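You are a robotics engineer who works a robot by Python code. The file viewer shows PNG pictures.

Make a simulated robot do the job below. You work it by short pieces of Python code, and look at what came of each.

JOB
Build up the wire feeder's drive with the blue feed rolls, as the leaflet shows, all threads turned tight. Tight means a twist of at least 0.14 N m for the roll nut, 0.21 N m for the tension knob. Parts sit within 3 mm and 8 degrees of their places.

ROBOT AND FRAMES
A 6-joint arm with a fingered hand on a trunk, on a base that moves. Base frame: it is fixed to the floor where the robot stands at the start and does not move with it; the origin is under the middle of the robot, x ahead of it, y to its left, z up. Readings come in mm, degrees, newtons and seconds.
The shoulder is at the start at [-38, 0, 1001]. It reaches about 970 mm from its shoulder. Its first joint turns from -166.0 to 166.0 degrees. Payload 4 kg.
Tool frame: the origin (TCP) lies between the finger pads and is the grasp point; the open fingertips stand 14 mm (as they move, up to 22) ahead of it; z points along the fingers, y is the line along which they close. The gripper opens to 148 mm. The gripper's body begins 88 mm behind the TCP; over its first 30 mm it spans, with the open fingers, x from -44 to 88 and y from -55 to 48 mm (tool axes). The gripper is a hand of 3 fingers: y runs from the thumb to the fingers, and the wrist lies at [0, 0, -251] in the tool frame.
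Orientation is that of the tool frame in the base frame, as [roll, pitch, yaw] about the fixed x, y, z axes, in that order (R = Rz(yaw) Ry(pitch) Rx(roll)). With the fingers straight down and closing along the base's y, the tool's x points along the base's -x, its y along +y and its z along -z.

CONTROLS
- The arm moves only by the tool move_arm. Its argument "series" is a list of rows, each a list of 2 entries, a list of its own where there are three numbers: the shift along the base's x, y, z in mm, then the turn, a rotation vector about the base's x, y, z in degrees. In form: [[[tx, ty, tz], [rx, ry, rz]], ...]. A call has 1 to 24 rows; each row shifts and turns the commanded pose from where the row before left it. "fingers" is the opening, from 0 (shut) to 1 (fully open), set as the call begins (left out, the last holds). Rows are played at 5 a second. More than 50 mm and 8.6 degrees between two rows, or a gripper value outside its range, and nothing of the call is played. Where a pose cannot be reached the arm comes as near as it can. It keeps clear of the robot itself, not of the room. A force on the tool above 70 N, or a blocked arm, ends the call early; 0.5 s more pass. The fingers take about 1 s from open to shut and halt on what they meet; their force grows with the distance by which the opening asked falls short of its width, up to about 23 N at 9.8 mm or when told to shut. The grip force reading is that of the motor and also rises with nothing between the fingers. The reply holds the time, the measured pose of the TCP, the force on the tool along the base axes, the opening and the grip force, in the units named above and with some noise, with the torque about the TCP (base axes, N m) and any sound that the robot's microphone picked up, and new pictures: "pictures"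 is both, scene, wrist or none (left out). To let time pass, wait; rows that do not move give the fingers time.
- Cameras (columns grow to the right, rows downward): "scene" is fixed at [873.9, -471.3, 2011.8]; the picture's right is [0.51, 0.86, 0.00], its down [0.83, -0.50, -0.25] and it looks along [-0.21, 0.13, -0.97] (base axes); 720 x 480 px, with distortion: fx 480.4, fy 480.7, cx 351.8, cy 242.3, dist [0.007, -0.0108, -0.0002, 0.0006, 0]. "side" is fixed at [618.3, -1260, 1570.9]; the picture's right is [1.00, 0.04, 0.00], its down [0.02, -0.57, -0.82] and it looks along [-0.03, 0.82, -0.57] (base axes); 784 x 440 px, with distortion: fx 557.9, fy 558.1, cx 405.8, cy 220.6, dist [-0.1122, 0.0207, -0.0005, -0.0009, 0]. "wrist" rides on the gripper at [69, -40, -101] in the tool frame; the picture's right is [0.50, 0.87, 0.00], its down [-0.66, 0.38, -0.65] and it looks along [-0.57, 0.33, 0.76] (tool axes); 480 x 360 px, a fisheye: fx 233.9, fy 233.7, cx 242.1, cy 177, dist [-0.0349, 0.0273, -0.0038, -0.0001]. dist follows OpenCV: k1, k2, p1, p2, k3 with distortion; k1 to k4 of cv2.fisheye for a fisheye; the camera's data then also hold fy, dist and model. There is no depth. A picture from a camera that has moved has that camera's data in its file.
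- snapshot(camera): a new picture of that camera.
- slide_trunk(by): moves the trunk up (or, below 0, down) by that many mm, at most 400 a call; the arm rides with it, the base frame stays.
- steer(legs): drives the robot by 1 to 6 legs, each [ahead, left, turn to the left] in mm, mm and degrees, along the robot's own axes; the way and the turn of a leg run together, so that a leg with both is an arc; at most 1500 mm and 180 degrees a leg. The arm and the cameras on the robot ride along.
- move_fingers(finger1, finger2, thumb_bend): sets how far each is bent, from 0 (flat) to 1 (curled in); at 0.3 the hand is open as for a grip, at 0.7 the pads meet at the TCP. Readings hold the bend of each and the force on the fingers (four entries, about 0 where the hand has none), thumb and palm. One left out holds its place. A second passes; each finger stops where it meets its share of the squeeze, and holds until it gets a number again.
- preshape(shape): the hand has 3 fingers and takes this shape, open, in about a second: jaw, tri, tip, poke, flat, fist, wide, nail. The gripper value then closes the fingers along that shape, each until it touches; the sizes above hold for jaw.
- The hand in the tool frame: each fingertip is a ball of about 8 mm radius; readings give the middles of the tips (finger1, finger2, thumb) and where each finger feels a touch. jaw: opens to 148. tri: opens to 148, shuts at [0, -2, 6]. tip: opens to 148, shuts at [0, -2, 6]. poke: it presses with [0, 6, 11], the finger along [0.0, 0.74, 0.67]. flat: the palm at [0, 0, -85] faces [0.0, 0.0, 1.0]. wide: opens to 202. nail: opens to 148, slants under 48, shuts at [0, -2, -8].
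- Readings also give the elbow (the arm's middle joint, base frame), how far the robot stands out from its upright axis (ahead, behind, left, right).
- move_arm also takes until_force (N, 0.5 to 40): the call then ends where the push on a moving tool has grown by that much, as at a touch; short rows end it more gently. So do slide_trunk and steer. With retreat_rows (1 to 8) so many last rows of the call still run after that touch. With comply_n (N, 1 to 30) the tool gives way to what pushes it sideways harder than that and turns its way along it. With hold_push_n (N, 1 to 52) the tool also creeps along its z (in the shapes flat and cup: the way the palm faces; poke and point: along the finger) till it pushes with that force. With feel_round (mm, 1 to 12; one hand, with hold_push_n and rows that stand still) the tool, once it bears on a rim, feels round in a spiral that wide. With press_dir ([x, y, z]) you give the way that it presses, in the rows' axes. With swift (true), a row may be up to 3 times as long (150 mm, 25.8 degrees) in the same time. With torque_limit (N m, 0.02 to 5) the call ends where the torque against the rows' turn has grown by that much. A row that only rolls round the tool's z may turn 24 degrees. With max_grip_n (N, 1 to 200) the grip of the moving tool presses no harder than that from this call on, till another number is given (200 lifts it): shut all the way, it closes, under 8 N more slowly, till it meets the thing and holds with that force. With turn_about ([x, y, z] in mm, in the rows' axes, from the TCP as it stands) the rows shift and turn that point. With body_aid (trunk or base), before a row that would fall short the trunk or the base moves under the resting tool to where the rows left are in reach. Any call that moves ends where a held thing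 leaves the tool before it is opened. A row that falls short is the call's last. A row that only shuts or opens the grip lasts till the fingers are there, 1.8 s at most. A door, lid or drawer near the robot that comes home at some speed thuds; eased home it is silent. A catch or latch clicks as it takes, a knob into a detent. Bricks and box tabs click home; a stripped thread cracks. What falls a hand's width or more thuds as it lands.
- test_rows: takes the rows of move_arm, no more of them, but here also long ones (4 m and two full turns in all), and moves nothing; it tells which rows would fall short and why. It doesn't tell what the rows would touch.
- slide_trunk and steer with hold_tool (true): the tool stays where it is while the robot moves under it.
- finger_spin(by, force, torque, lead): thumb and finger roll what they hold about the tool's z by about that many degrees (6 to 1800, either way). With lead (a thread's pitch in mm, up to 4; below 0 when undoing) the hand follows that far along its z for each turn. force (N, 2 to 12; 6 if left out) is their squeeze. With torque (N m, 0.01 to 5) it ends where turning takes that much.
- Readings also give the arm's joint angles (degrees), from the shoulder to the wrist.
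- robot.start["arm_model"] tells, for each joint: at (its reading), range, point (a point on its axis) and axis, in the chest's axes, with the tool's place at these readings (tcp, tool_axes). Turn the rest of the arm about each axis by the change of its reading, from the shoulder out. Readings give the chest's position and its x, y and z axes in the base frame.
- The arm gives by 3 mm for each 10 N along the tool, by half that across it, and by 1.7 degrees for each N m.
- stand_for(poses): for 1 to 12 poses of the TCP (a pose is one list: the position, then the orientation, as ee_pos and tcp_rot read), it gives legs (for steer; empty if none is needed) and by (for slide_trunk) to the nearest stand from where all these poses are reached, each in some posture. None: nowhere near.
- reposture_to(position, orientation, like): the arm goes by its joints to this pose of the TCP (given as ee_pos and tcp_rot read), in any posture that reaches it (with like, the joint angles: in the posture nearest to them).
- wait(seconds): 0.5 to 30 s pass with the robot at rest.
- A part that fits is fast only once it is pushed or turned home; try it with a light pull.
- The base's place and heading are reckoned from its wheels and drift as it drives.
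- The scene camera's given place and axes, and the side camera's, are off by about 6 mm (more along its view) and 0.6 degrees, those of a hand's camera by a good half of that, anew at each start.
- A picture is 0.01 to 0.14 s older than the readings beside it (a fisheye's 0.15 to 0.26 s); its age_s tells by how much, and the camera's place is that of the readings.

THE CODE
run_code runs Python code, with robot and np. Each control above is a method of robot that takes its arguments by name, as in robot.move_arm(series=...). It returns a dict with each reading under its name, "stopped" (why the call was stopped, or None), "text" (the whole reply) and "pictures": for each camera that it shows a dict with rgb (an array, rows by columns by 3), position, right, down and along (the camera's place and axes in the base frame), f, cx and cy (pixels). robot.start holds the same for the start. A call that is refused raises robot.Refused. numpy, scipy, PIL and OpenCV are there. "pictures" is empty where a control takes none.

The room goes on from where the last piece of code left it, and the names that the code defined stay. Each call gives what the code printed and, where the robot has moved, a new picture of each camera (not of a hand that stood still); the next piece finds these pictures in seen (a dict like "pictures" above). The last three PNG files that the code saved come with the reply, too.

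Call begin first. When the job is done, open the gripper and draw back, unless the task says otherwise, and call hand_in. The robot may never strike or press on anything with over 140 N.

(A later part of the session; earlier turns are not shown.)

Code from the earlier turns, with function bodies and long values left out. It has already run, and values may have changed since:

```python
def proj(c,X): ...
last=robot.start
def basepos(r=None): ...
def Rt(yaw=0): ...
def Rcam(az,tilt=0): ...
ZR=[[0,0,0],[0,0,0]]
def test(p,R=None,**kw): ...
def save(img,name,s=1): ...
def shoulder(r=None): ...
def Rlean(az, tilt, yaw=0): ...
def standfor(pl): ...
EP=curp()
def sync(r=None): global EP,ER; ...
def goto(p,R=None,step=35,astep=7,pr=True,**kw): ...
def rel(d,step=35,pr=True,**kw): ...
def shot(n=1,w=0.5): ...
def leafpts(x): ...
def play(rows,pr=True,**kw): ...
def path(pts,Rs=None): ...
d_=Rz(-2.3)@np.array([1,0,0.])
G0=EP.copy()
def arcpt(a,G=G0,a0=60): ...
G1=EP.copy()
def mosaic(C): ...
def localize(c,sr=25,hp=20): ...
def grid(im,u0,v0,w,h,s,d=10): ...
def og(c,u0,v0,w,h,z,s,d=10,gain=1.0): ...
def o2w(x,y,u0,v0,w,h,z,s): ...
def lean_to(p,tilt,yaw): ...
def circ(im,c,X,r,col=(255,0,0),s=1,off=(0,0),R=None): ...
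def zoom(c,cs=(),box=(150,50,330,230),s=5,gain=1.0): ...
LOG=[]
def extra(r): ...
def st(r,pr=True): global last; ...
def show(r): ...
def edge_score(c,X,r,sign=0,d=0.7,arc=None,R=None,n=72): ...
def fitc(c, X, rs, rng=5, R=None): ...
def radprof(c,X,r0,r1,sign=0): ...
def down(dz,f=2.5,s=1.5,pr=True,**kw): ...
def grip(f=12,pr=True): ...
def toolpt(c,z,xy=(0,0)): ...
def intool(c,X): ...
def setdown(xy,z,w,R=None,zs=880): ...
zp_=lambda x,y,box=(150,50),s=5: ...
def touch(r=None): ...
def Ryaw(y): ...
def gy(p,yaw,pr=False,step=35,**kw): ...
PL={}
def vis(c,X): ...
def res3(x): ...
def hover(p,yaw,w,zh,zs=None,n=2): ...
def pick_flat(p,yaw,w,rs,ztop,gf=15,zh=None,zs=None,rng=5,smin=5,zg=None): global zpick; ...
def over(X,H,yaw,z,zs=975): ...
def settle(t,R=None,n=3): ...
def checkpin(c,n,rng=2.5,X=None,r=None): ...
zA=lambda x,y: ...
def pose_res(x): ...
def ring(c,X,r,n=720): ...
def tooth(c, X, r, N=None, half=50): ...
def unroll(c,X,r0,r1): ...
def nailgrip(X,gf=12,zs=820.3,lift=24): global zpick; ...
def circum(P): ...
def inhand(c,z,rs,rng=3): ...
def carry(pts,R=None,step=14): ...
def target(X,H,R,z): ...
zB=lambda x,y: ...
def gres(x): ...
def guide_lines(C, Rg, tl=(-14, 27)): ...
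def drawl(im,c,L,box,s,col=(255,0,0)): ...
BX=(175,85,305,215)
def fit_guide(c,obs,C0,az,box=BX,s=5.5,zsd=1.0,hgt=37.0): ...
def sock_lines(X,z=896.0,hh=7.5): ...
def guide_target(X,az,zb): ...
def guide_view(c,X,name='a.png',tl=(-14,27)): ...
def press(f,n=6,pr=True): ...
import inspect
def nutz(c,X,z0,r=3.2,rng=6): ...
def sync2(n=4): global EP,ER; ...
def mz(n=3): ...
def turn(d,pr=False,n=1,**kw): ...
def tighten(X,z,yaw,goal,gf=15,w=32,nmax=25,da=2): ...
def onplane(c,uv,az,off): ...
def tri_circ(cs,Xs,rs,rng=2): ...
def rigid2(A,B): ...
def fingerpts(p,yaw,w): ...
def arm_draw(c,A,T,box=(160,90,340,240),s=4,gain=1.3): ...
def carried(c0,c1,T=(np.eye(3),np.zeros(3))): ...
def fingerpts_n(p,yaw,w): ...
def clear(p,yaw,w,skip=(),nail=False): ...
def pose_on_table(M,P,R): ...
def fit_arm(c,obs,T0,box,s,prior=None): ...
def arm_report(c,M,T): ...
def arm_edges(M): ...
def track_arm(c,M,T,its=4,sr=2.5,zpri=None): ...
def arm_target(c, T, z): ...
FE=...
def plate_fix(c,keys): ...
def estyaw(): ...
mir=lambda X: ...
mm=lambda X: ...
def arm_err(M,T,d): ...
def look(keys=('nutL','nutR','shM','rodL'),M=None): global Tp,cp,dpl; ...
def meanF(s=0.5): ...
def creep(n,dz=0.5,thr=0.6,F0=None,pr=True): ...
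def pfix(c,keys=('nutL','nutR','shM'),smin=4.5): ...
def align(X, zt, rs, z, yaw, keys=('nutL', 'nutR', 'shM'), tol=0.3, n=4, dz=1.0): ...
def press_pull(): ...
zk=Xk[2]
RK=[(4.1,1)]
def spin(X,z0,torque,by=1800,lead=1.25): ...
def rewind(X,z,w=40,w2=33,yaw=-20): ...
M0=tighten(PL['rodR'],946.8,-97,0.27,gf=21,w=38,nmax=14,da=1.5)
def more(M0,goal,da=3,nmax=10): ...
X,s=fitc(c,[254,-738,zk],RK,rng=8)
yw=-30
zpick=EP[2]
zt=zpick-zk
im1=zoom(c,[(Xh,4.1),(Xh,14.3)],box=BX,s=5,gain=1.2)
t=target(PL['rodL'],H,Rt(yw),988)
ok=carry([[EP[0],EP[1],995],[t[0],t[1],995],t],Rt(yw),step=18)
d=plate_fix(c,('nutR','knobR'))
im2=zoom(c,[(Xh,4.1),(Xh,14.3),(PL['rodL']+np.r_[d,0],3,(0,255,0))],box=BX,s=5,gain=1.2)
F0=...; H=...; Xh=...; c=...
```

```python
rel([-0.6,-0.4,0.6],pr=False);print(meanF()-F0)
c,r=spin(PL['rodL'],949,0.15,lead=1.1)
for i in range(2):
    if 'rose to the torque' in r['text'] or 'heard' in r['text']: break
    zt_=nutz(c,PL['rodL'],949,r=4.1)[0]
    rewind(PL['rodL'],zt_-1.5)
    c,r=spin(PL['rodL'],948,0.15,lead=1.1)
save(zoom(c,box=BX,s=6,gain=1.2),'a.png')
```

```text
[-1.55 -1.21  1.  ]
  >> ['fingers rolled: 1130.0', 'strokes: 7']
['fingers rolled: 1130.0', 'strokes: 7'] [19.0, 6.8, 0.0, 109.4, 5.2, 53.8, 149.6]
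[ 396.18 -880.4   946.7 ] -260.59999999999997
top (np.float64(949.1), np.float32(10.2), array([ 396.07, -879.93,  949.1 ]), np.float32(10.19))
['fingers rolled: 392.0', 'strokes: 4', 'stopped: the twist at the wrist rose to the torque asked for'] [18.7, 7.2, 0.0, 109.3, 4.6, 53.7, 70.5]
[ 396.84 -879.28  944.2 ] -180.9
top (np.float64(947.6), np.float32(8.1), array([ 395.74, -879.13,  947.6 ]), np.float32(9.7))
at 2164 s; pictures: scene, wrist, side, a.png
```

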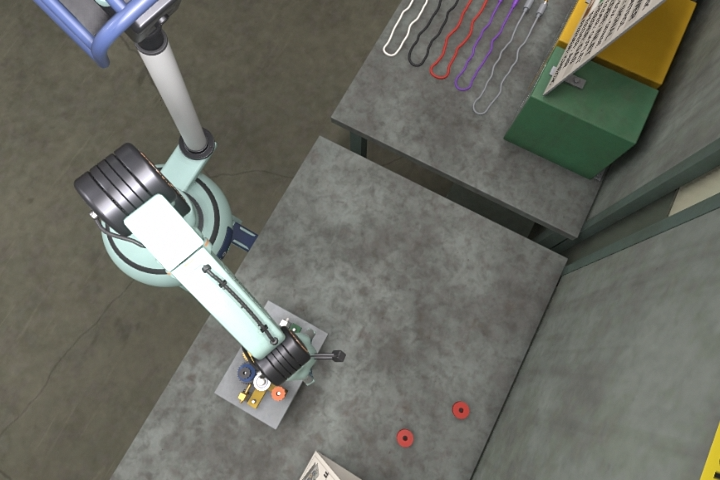

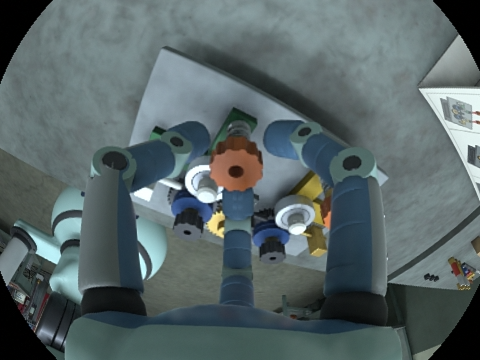

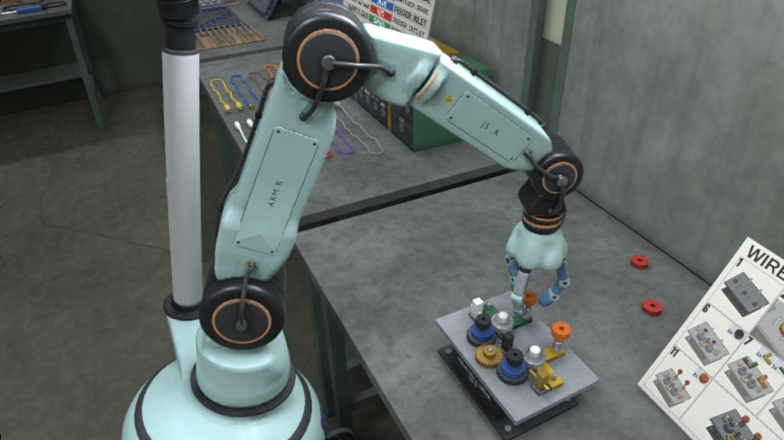

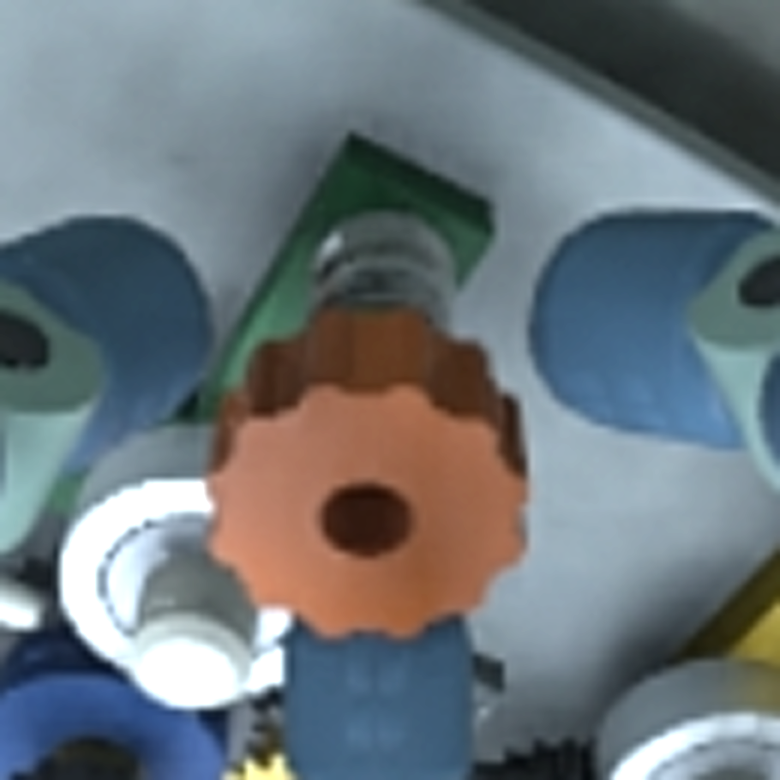

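```python
M0=tighten(PL['rodL'],946.5,-181,0.265,gf=21,w=38,nmax=16,da=2)
```

```text
zero [ 0.   -0.01  0.01] [ 0.01 -0.01 -0.09]
grip w 25.1 g 20.6 ff [18.6, 18.2, 0.1, 0.0, 18.7, 0.0] tips [[17.1, 8.8, 5.9], [-17.2, 9.7, 5.3], [-0.5, -19.0, 5.7]] F [-0.7  0.3  0. ]
[ 0.01 -0.01  0.09] [-0.59  0.45 -0.2 ] ['touch: [[12.9, 7.7, 6.1], [-13.1, 7.0, 5.9], [0.9, -14.9, 4.8]]']
2 [-0.01  0.01  0.12] [-0.7  0.3 -0.3] [19.0, 18.9, 0.1, 0.0, 18.8] []
4 [0.   0.04 0.19] [-0.7  0.2 -0.5] [18.7, 18.9, 0.0, 0.0, 18.8] []
6 [-0.01  0.01  0.16] [ 0.   0.5 -0.8] [19.0, 19.6, 0.1, 0.1, 18.6] []
8 [-0.02  0.    0.18] [ 0.   0.9 -0.8] [19.1, 19.6, 0.1, 0.0, 18.7] []
10 [-0.01  0.01  0.23] [-0.5  0.6 -0.7] [18.8, 19.5, 0.1, 0.0, 18.8] []
12 [-0.01  0.01  0.2 ] [ 1.7  1.4 -0.9] [19.4, 18.2, 0.0, 0.1, 19.7] []
14 [0.01 0.01 0.22] [-0.6  0.2 -0.7] [19.0, 19.4, 0.0, 0.0, 19.1] []
16 [-0.01 -0.01  0.23] [ 1.6  1.6 -0.6] [19.5, 18.2, 0.0, 0.0, 20.2] []
18 [-0.    0.02  0.24] [-0.5  0.3 -0.8] [18.7, 19.8, 0.0, 0.1, 19.0] []
20 [-0.02  0.04  0.23] [-1.2 -0.1 -0.9] [18.7, 20.3, 0.0, 0.0, 18.9] []
22 [-0.01  0.04  0.27] [-1.1  0.2 -0.8] [18.9, 20.2, 0.1, 0.0, 19.1] []
hold [-0.01  0.03  0.25]
at 2197 s; pictures: scene, wrist, side
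```

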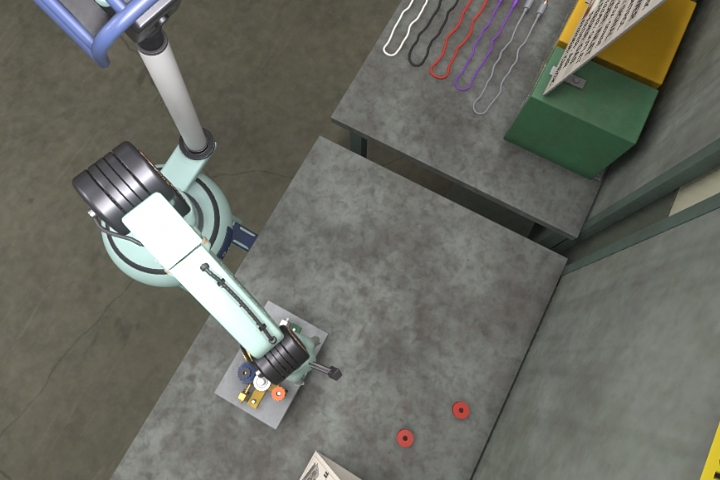

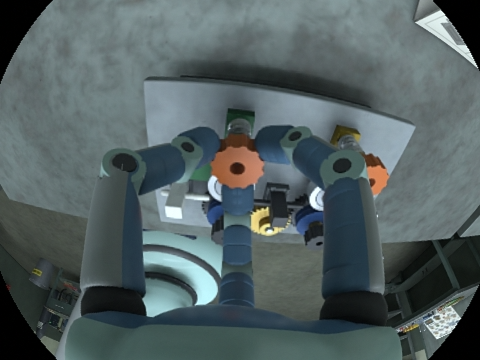

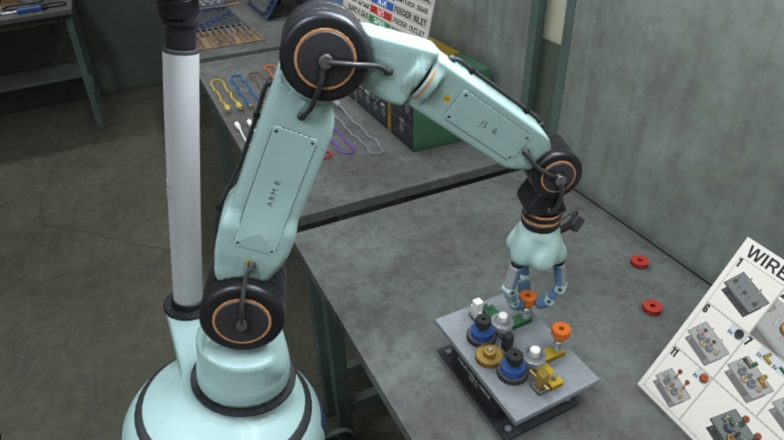

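```python
more(M0,0.275,da=3,nmax=7)
turn(2.5)
play([ZR]*3,fingers=40/148,pr=False)
print('zero after',mz(5)[0],M0)
rel([0,0,45],step=8,pr=False)
print([(t_.split('\n')[0],l) for t_ in LOG for l in t_.split('\n') if 'heard' in l])
SV=[]
for yw in (-210,-120,-30):
    gy([350,-923,1010],yw,fingers=0.95);c=shot(4)
    D,m=pfix(c,('nutL','nutR','shM'));print(D,m)
    c['position']=c['position']-np.r_[D,0];c['p']=c['p']-np.r_[D,0];SV.append(c)
for k,n in zip(SV,'abc'):
    uv=proj(k,[345,-923,910]).astype(int);x0=int(np.clip(uv[0]-115,0,250));y0=int(np.clip(uv[1]-85,0,190))
    save(zoom(k,box=(x0,y0,x0+230,y0+170),s=5,gain=1.15),n+'.png')
```

```text
[0.01 0.01 0.26] [-0.3  0.7 -0.9] [19.0, 20.0, 0.0, 0.0, 19.1] []
[-0.04  0.01  0.27] [-0.9  0.2 -0.9] [19.0, 20.3, 0.0, 0.0, 19.0] []
[-0.03  0.03  0.29] [-0.8  0.2 -0.8] [19.2, 20.4, 0.0, 0.1, 18.9] []
hold [-0.    0.02  0.28]
zero after [ 0.   -0.01  0.  ] [ 0.   -0.01  0.01]
[('t: 1615.9', 'heard: snap'), ('t: 1674.5', 'heard: snap')]
[ 0.63 -0.08] 3
[-0.08 -0.55] 3
[ 0.88 -0.88] 3
at 2222 s; pictures: scene, wrist, side, a.png, b.png, c.png
```

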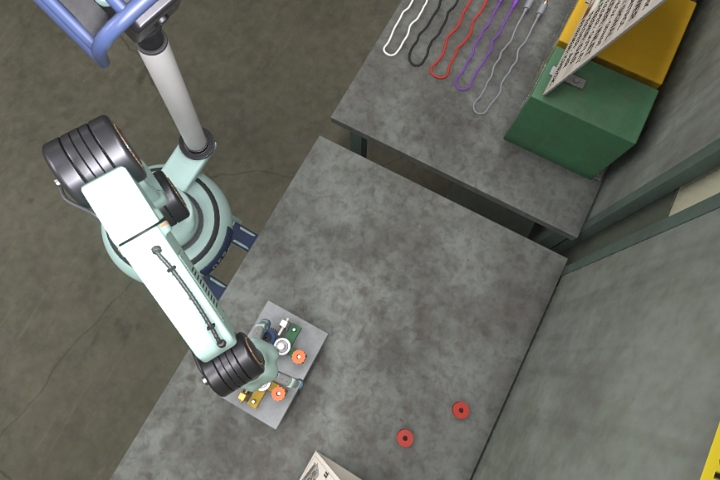

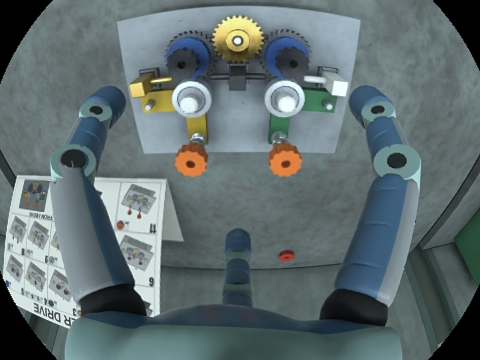

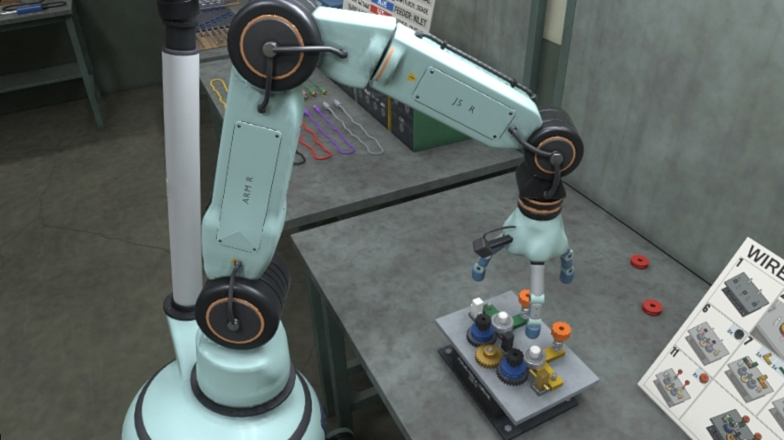

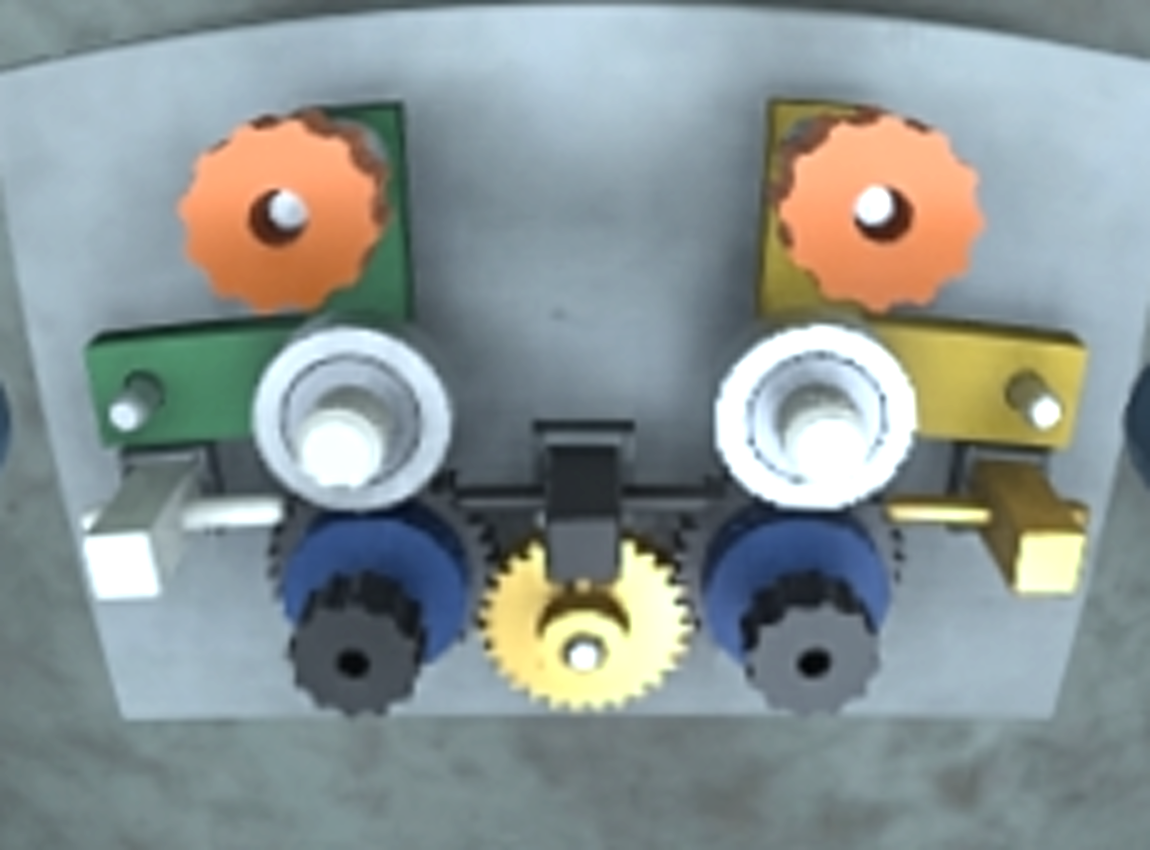

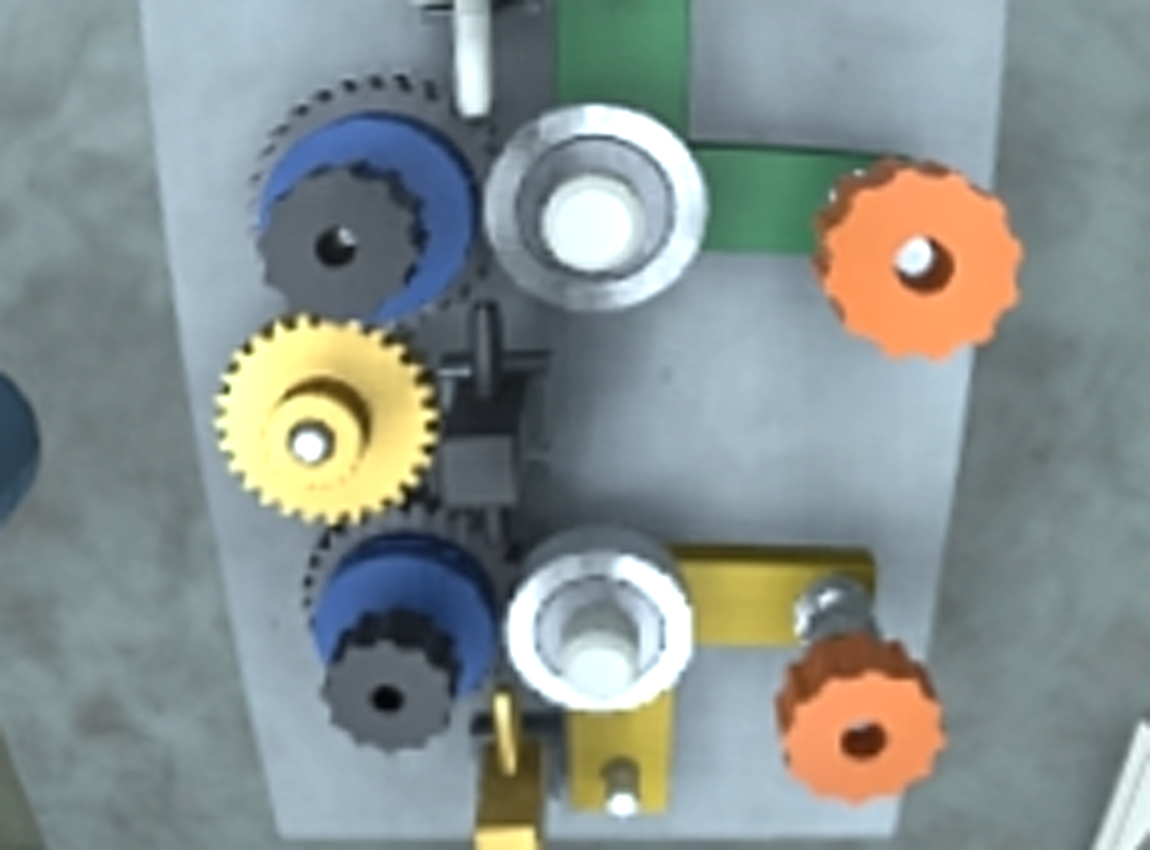

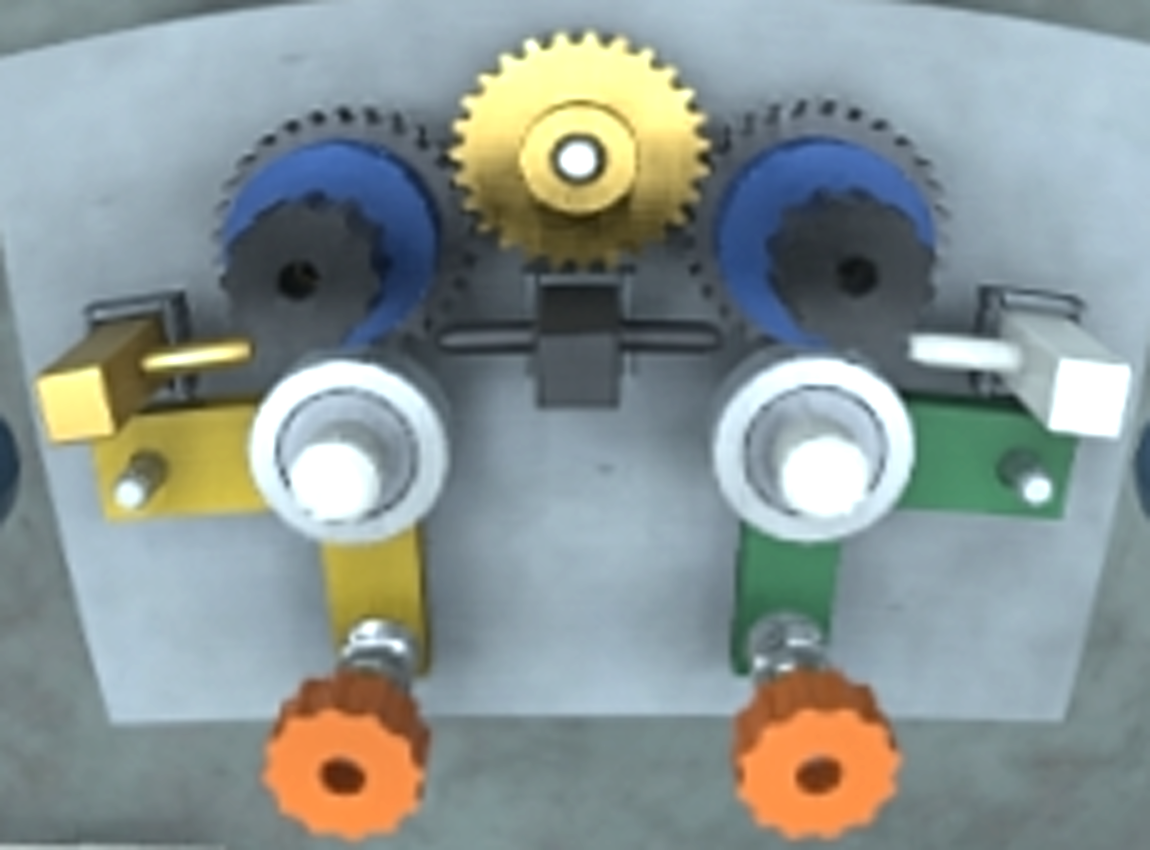

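```python
goto([330,-720,1010],Rt(-30),pr=False)
R1=Rcam(-70,32);p1=[268,-728,925]
print(test([300,-700,980],R1)[:300])
r=goto([300,-700,980],R1,step=20,astep=6,pr=False)
if not r['stopped']:
    print(test(p1,R1)[:300])
    r=goto(p1,R1,step=15,pr=False,until_force=5)
v1=shot(4);print(last['joint angles'])
uv=proj(v1,[330,-900,912]).astype(int);print(uv)
x0=int(np.clip(uv[0]-80,0,320));y0=int(np.clip(uv[1]-50,0,260))
save(zoom(v1,box=(x0,y0,x0+160,y0+100),s=8,gain=1.2)[::-1,::-1].copy(),'a.png')
```

```text
every row is in reach
fingertips at the last pose, as now bent (base frame): [[633.0, -380.0, 954.0], [667.0, -494.0, 1015.0], [547.0, -483.0, 954.0]]
every row is in reach
fingertips at the last pose, as now bent (base frame): [[620.0, -421.0, 899.0], [653.0, -535.0, 960.0], [533.0, -524.0, 900.0]]
[-33.0, -5.1, 0.0, 140.3, -47.2, 55.2, 78.1]
[239 204]
at 2231 s; pictures: scene, wrist, side, a.png
```

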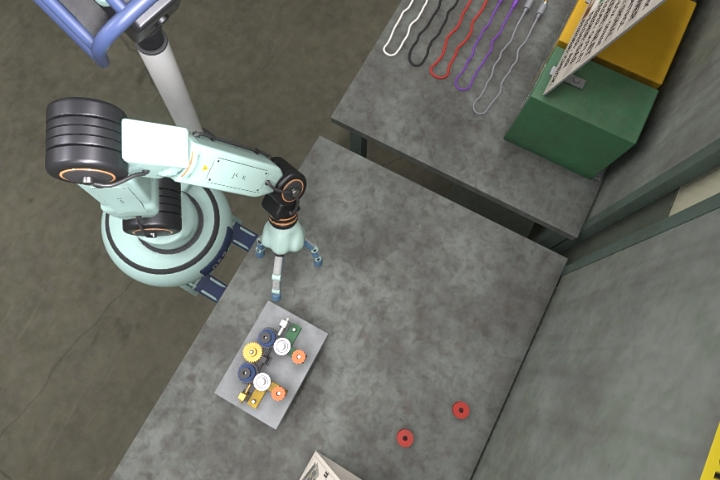

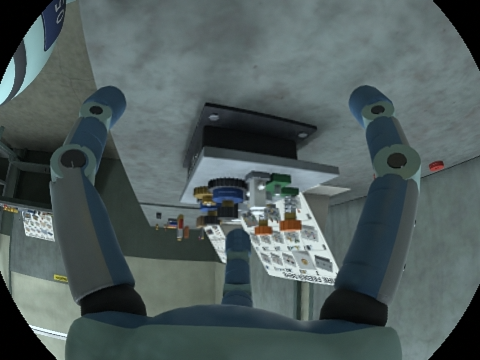

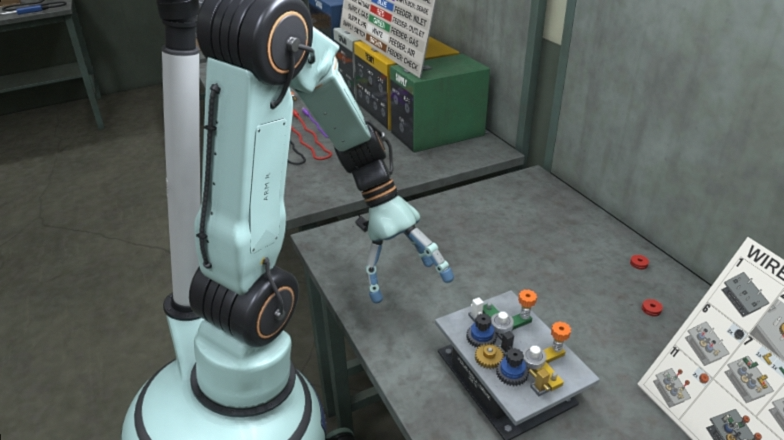

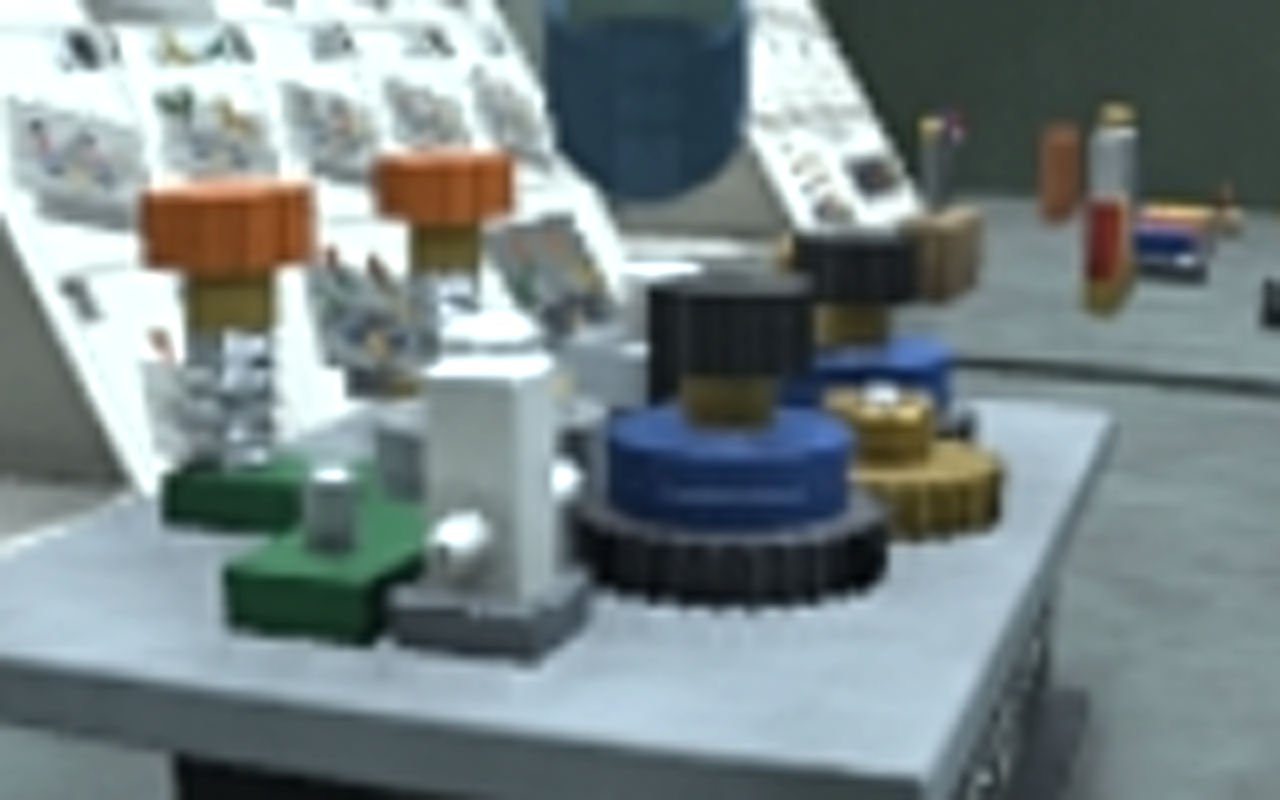

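```python
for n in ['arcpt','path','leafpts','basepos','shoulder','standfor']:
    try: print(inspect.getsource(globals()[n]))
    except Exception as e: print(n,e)
for n in ['LF','G','S0']:
    v=globals().get(n);print(n,type(v),v if not isinstance(v,dict) else v.keys())
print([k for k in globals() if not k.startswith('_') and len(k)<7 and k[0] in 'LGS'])
goto([300,-700,1010],R1,step=20,pr=False)
goto([400,-760,1060],Rt(-60),step=25,astep=6,pr=False)
print(basepos(),shoulder())
```

```text
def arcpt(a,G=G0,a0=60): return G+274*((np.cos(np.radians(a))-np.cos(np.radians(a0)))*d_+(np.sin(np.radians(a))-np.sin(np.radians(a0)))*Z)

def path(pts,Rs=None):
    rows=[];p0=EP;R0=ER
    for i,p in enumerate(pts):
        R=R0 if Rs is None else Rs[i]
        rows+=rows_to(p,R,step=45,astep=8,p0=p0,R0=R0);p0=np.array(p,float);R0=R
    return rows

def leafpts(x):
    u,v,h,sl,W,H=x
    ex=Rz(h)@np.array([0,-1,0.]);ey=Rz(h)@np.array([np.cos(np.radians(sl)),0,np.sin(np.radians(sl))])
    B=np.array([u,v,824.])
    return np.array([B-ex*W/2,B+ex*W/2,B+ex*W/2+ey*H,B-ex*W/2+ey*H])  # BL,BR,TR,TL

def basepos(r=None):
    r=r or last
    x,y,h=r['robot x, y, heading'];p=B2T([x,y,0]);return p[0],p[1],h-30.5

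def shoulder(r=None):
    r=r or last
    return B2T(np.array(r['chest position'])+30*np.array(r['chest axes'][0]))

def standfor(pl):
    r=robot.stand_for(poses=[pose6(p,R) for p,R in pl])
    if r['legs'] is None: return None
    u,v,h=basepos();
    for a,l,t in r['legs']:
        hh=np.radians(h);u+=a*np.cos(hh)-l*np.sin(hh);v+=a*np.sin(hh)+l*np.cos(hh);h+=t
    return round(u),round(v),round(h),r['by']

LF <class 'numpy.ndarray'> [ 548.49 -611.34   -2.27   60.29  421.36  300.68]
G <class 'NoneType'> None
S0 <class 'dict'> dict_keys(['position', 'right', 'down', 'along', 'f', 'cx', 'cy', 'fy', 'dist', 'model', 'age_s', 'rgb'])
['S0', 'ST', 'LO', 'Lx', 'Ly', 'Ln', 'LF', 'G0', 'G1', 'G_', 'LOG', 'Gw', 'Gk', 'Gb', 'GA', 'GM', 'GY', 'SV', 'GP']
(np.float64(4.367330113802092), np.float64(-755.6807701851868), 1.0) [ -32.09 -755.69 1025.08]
at 2234 s; pictures: scene, wrist, side
```

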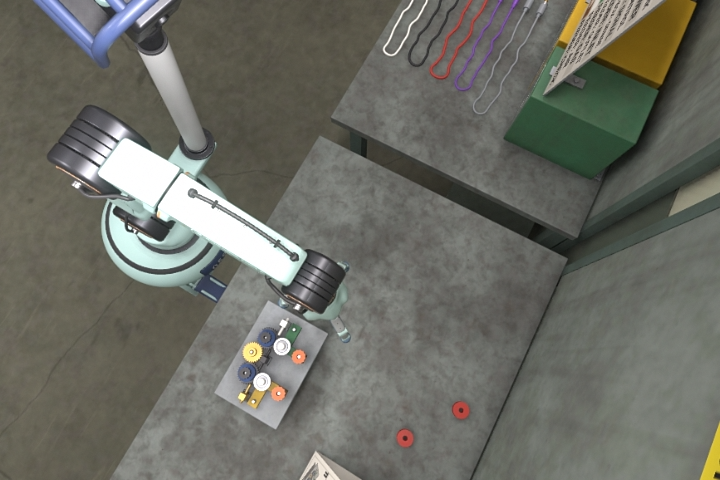

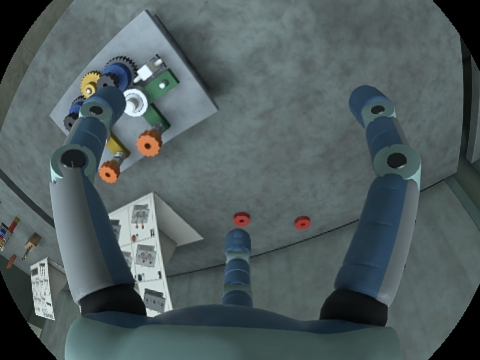

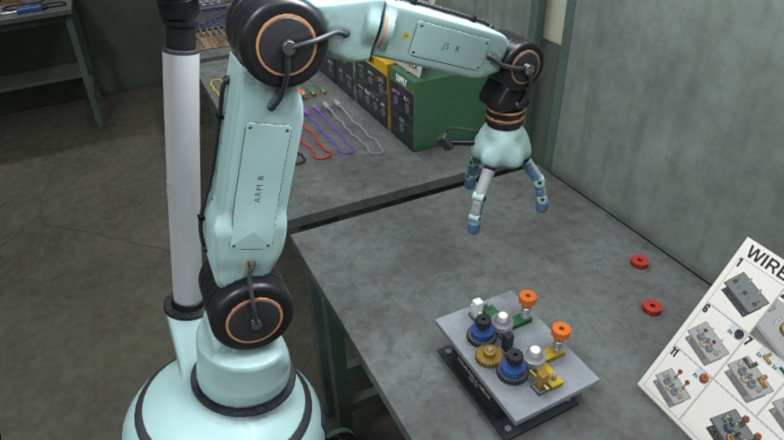

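```python
import linecache
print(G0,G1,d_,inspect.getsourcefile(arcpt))
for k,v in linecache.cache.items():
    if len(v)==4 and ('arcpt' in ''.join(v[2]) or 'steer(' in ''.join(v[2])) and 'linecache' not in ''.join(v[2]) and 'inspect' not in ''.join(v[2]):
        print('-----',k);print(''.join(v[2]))
```

```text
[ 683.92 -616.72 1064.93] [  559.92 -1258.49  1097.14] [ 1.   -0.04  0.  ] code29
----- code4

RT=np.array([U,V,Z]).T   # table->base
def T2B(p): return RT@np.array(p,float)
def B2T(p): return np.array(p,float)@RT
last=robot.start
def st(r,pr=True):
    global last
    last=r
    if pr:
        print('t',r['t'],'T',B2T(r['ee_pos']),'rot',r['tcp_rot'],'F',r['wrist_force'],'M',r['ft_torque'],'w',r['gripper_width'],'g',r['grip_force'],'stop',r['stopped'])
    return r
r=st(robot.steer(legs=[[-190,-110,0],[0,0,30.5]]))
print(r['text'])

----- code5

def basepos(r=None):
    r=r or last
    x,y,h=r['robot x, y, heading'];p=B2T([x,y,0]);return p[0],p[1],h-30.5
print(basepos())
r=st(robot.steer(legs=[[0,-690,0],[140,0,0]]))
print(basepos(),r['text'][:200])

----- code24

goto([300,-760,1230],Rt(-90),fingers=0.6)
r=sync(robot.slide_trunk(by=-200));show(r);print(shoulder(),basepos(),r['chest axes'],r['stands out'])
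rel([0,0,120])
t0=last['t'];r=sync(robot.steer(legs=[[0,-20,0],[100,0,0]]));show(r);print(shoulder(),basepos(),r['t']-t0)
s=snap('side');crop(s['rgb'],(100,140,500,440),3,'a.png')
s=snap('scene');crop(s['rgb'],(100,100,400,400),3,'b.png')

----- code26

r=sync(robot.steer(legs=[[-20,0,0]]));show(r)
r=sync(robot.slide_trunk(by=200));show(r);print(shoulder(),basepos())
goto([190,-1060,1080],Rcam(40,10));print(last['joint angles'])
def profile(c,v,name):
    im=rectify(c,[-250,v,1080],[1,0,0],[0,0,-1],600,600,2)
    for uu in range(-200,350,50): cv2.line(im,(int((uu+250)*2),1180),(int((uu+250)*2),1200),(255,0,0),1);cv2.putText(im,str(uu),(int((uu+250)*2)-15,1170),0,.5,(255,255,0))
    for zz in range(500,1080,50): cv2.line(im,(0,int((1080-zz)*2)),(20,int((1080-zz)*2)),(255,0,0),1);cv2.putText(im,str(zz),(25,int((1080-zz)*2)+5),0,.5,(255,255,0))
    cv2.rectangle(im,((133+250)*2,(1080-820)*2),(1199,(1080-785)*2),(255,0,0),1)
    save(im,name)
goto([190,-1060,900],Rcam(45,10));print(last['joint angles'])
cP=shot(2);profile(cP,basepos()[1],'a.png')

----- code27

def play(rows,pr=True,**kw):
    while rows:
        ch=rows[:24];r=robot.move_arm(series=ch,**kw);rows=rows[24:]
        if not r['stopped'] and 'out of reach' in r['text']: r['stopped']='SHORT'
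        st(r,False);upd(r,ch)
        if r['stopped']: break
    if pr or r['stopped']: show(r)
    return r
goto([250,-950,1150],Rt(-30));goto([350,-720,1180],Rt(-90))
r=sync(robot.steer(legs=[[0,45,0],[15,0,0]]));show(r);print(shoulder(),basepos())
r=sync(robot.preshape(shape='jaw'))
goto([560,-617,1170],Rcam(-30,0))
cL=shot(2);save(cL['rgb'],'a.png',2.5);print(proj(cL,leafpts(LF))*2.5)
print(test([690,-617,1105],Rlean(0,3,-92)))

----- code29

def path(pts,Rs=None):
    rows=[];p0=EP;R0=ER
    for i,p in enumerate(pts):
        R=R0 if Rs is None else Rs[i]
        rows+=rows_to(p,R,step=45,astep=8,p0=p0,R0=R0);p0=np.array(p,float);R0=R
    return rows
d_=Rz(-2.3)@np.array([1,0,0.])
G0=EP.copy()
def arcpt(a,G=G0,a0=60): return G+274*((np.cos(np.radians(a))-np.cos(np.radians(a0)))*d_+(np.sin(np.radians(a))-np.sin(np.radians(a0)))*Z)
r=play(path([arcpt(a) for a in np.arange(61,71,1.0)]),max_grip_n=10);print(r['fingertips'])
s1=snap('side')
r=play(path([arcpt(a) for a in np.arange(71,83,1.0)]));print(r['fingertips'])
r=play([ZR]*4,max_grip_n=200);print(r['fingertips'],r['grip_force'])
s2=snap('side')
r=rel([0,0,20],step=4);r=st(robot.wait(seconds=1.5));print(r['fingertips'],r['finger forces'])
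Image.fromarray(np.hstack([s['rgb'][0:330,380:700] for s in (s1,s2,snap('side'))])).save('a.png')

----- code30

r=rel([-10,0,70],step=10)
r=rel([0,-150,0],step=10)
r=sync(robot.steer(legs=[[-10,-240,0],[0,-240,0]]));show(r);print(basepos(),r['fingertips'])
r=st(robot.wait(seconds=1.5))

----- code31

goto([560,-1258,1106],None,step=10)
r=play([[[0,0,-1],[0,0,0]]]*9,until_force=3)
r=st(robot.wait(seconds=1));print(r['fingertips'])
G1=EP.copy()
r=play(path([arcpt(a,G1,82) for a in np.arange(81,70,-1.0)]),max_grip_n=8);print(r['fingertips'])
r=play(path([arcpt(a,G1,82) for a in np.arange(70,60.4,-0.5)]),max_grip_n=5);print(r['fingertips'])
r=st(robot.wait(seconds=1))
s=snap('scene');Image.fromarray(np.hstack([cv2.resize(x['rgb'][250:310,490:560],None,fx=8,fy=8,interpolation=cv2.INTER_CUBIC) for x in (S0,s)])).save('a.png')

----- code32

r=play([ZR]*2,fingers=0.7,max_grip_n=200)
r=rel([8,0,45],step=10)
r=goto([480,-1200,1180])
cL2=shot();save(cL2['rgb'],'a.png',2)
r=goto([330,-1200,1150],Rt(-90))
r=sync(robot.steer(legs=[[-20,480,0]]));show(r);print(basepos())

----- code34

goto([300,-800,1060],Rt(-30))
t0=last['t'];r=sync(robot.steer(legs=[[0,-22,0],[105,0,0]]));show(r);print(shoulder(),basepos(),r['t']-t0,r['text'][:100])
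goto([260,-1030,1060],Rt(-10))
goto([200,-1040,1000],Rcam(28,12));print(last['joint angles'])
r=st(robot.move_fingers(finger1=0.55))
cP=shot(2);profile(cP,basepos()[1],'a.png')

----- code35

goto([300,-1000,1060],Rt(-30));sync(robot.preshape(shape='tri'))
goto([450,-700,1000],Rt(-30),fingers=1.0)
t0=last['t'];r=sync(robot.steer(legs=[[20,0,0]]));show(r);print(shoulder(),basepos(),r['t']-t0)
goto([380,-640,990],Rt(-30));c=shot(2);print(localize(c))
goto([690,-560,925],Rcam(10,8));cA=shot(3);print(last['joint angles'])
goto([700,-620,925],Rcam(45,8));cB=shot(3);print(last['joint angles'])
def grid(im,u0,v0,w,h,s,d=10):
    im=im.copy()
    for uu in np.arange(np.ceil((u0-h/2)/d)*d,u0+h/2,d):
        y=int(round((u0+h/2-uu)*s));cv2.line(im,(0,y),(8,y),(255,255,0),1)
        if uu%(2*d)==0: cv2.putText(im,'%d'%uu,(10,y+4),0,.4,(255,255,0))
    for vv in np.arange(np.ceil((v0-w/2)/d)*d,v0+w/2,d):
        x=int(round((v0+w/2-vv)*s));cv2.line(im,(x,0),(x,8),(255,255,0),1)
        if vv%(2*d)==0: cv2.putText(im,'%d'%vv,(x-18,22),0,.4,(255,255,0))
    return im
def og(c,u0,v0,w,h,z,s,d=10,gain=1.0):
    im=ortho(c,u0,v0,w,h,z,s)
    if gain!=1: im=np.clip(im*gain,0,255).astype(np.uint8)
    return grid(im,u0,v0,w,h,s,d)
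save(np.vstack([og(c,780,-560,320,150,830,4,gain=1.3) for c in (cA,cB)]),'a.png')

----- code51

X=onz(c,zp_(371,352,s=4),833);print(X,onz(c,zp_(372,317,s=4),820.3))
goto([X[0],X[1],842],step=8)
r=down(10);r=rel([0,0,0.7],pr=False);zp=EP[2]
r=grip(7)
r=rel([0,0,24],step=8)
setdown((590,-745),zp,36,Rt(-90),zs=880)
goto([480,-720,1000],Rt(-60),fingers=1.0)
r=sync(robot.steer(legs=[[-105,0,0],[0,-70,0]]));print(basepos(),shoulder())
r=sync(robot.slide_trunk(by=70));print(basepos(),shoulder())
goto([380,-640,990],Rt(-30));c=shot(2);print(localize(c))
at 2234 s; pictures: none, as the robot has not moved
```

```python
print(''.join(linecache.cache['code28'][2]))
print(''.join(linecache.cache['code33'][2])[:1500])
Rl=Rlean(0,0,-92)
print(standfor([([654,-1258,1065],Rl),([654,-1258,1130],Rl),([560,-1258,1190],Rl)]))
print(standfor([([645,-606,1065],Rl),([645,-606,1130],Rl),([555,-606,1190],Rl)]))
print(last['trunk travel left (down, up)'],last['stands out'],last['chest axes'])
```

```text
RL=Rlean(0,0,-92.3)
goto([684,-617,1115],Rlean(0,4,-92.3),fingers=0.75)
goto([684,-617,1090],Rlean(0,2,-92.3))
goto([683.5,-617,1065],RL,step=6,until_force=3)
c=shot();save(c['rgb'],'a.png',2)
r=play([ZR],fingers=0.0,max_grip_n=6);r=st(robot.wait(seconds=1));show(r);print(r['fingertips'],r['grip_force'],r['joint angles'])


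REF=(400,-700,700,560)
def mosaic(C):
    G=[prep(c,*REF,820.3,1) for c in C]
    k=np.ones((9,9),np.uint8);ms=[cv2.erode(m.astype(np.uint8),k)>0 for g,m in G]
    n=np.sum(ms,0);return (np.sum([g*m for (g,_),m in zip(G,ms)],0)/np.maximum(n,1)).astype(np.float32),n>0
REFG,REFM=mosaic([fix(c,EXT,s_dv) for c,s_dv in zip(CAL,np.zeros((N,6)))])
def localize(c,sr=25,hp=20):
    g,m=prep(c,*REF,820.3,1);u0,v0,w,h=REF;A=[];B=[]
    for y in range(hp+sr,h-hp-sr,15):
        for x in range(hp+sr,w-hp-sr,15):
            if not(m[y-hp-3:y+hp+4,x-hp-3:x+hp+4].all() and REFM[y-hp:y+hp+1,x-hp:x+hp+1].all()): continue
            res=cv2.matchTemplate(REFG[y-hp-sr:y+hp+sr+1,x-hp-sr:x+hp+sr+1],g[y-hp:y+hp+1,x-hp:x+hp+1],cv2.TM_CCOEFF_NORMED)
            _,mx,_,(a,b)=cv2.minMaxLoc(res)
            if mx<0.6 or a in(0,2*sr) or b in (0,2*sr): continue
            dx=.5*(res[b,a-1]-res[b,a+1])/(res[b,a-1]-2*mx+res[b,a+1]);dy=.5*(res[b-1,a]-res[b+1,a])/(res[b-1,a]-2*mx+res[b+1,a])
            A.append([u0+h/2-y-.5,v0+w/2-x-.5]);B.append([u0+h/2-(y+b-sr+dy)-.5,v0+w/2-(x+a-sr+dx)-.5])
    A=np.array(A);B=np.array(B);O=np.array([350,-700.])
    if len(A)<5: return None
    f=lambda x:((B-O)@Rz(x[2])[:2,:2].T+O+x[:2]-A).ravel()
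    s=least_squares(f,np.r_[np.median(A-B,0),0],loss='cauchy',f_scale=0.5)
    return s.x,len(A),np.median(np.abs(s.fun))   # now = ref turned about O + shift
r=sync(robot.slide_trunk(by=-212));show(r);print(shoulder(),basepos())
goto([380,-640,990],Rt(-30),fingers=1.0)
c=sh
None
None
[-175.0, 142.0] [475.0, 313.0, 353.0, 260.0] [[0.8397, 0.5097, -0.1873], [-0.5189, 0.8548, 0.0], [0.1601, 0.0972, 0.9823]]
at 2234 s; pictures: scene, wrist, side
```

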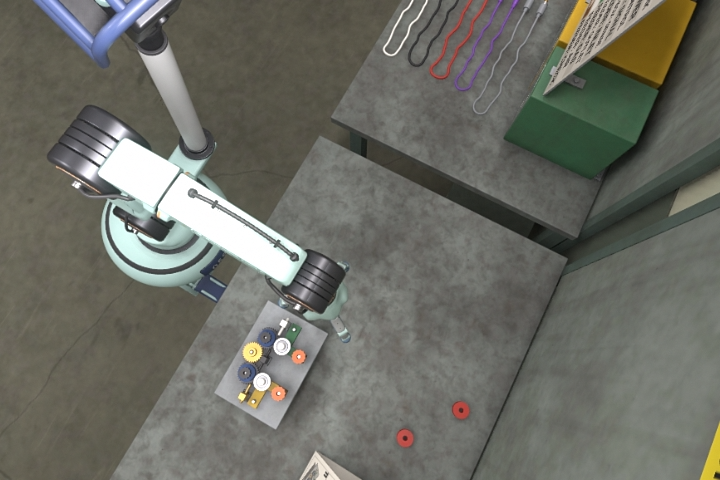

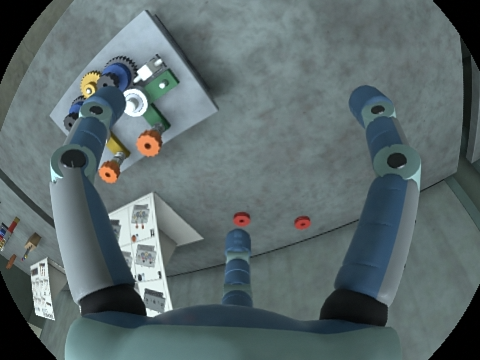

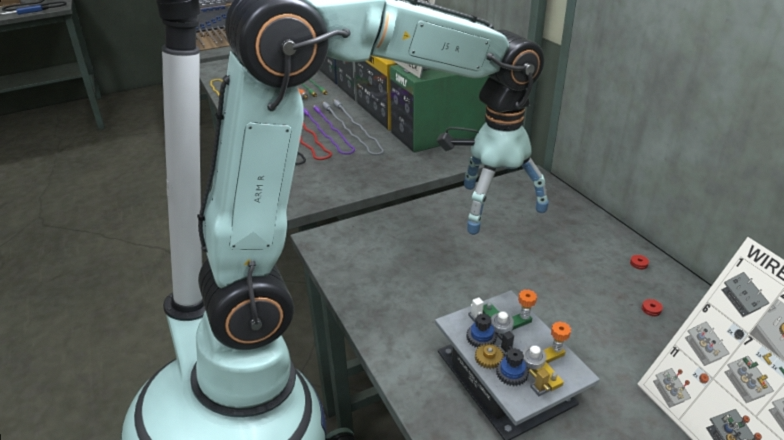

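```python
goto([340,-760,1080],Rt(-90),pr=False)
sync(robot.preshape(shape='jaw'))
r=sync(robot.slide_trunk(by=142));show(r);print(shoulder(),basepos(),r['trunk travel left (down, up)'])
r=sync(robot.steer(legs=[[-8,-380,0]]));show(r);print(shoulder(),basepos(),extra(r))
goto([470,-1240,1170],Rcam(-30,0),fingers=0.9,pr=False)
cL=shot(2);save(cL['rgb'],'a.png',2.5)
print(proj(cL,leafpts([520,-1256,-2,60.3,421.4,300.7]))*2.5)
```

```text
t2239 P [ 336.  -758.7 1220.3] E [ 336.  -758.7 1220.3] F [-0.2  0.   0.2] M [ 0.01 -0.05  0.  ] w 147.5 ff [0.0, 0.1, 0.0, 0.1, 0.0, 0.0] 
[  -5.12 -754.81 1167.61] (np.float64(4.058087529373515), np.float64(-755.6146715923427), 1.0) [-317.0, 0.0]
t2243 P [  337.8 -1134.   1220.8] E [  337.8 -1134.   1220.8] F [-0.  -1.  -0.1] M [0.04 0.   0.01] w 147.5 ff [0.0, 0.0, 0.0, 0.0, 0.0, 0.0] 
[   -3.11 -1131.85  1167.85] (np.float64(1.206534592639616), np.float64(-1130.0828793828694), 1.1999999999999993) []
[[ 856.87   97.  ]
 [ 404.77  310.17]
 [ 448.65  659.93]
 [1075.02  448.1 ]]
at 2245 s; pictures: scene, wrist, side, a.png
```

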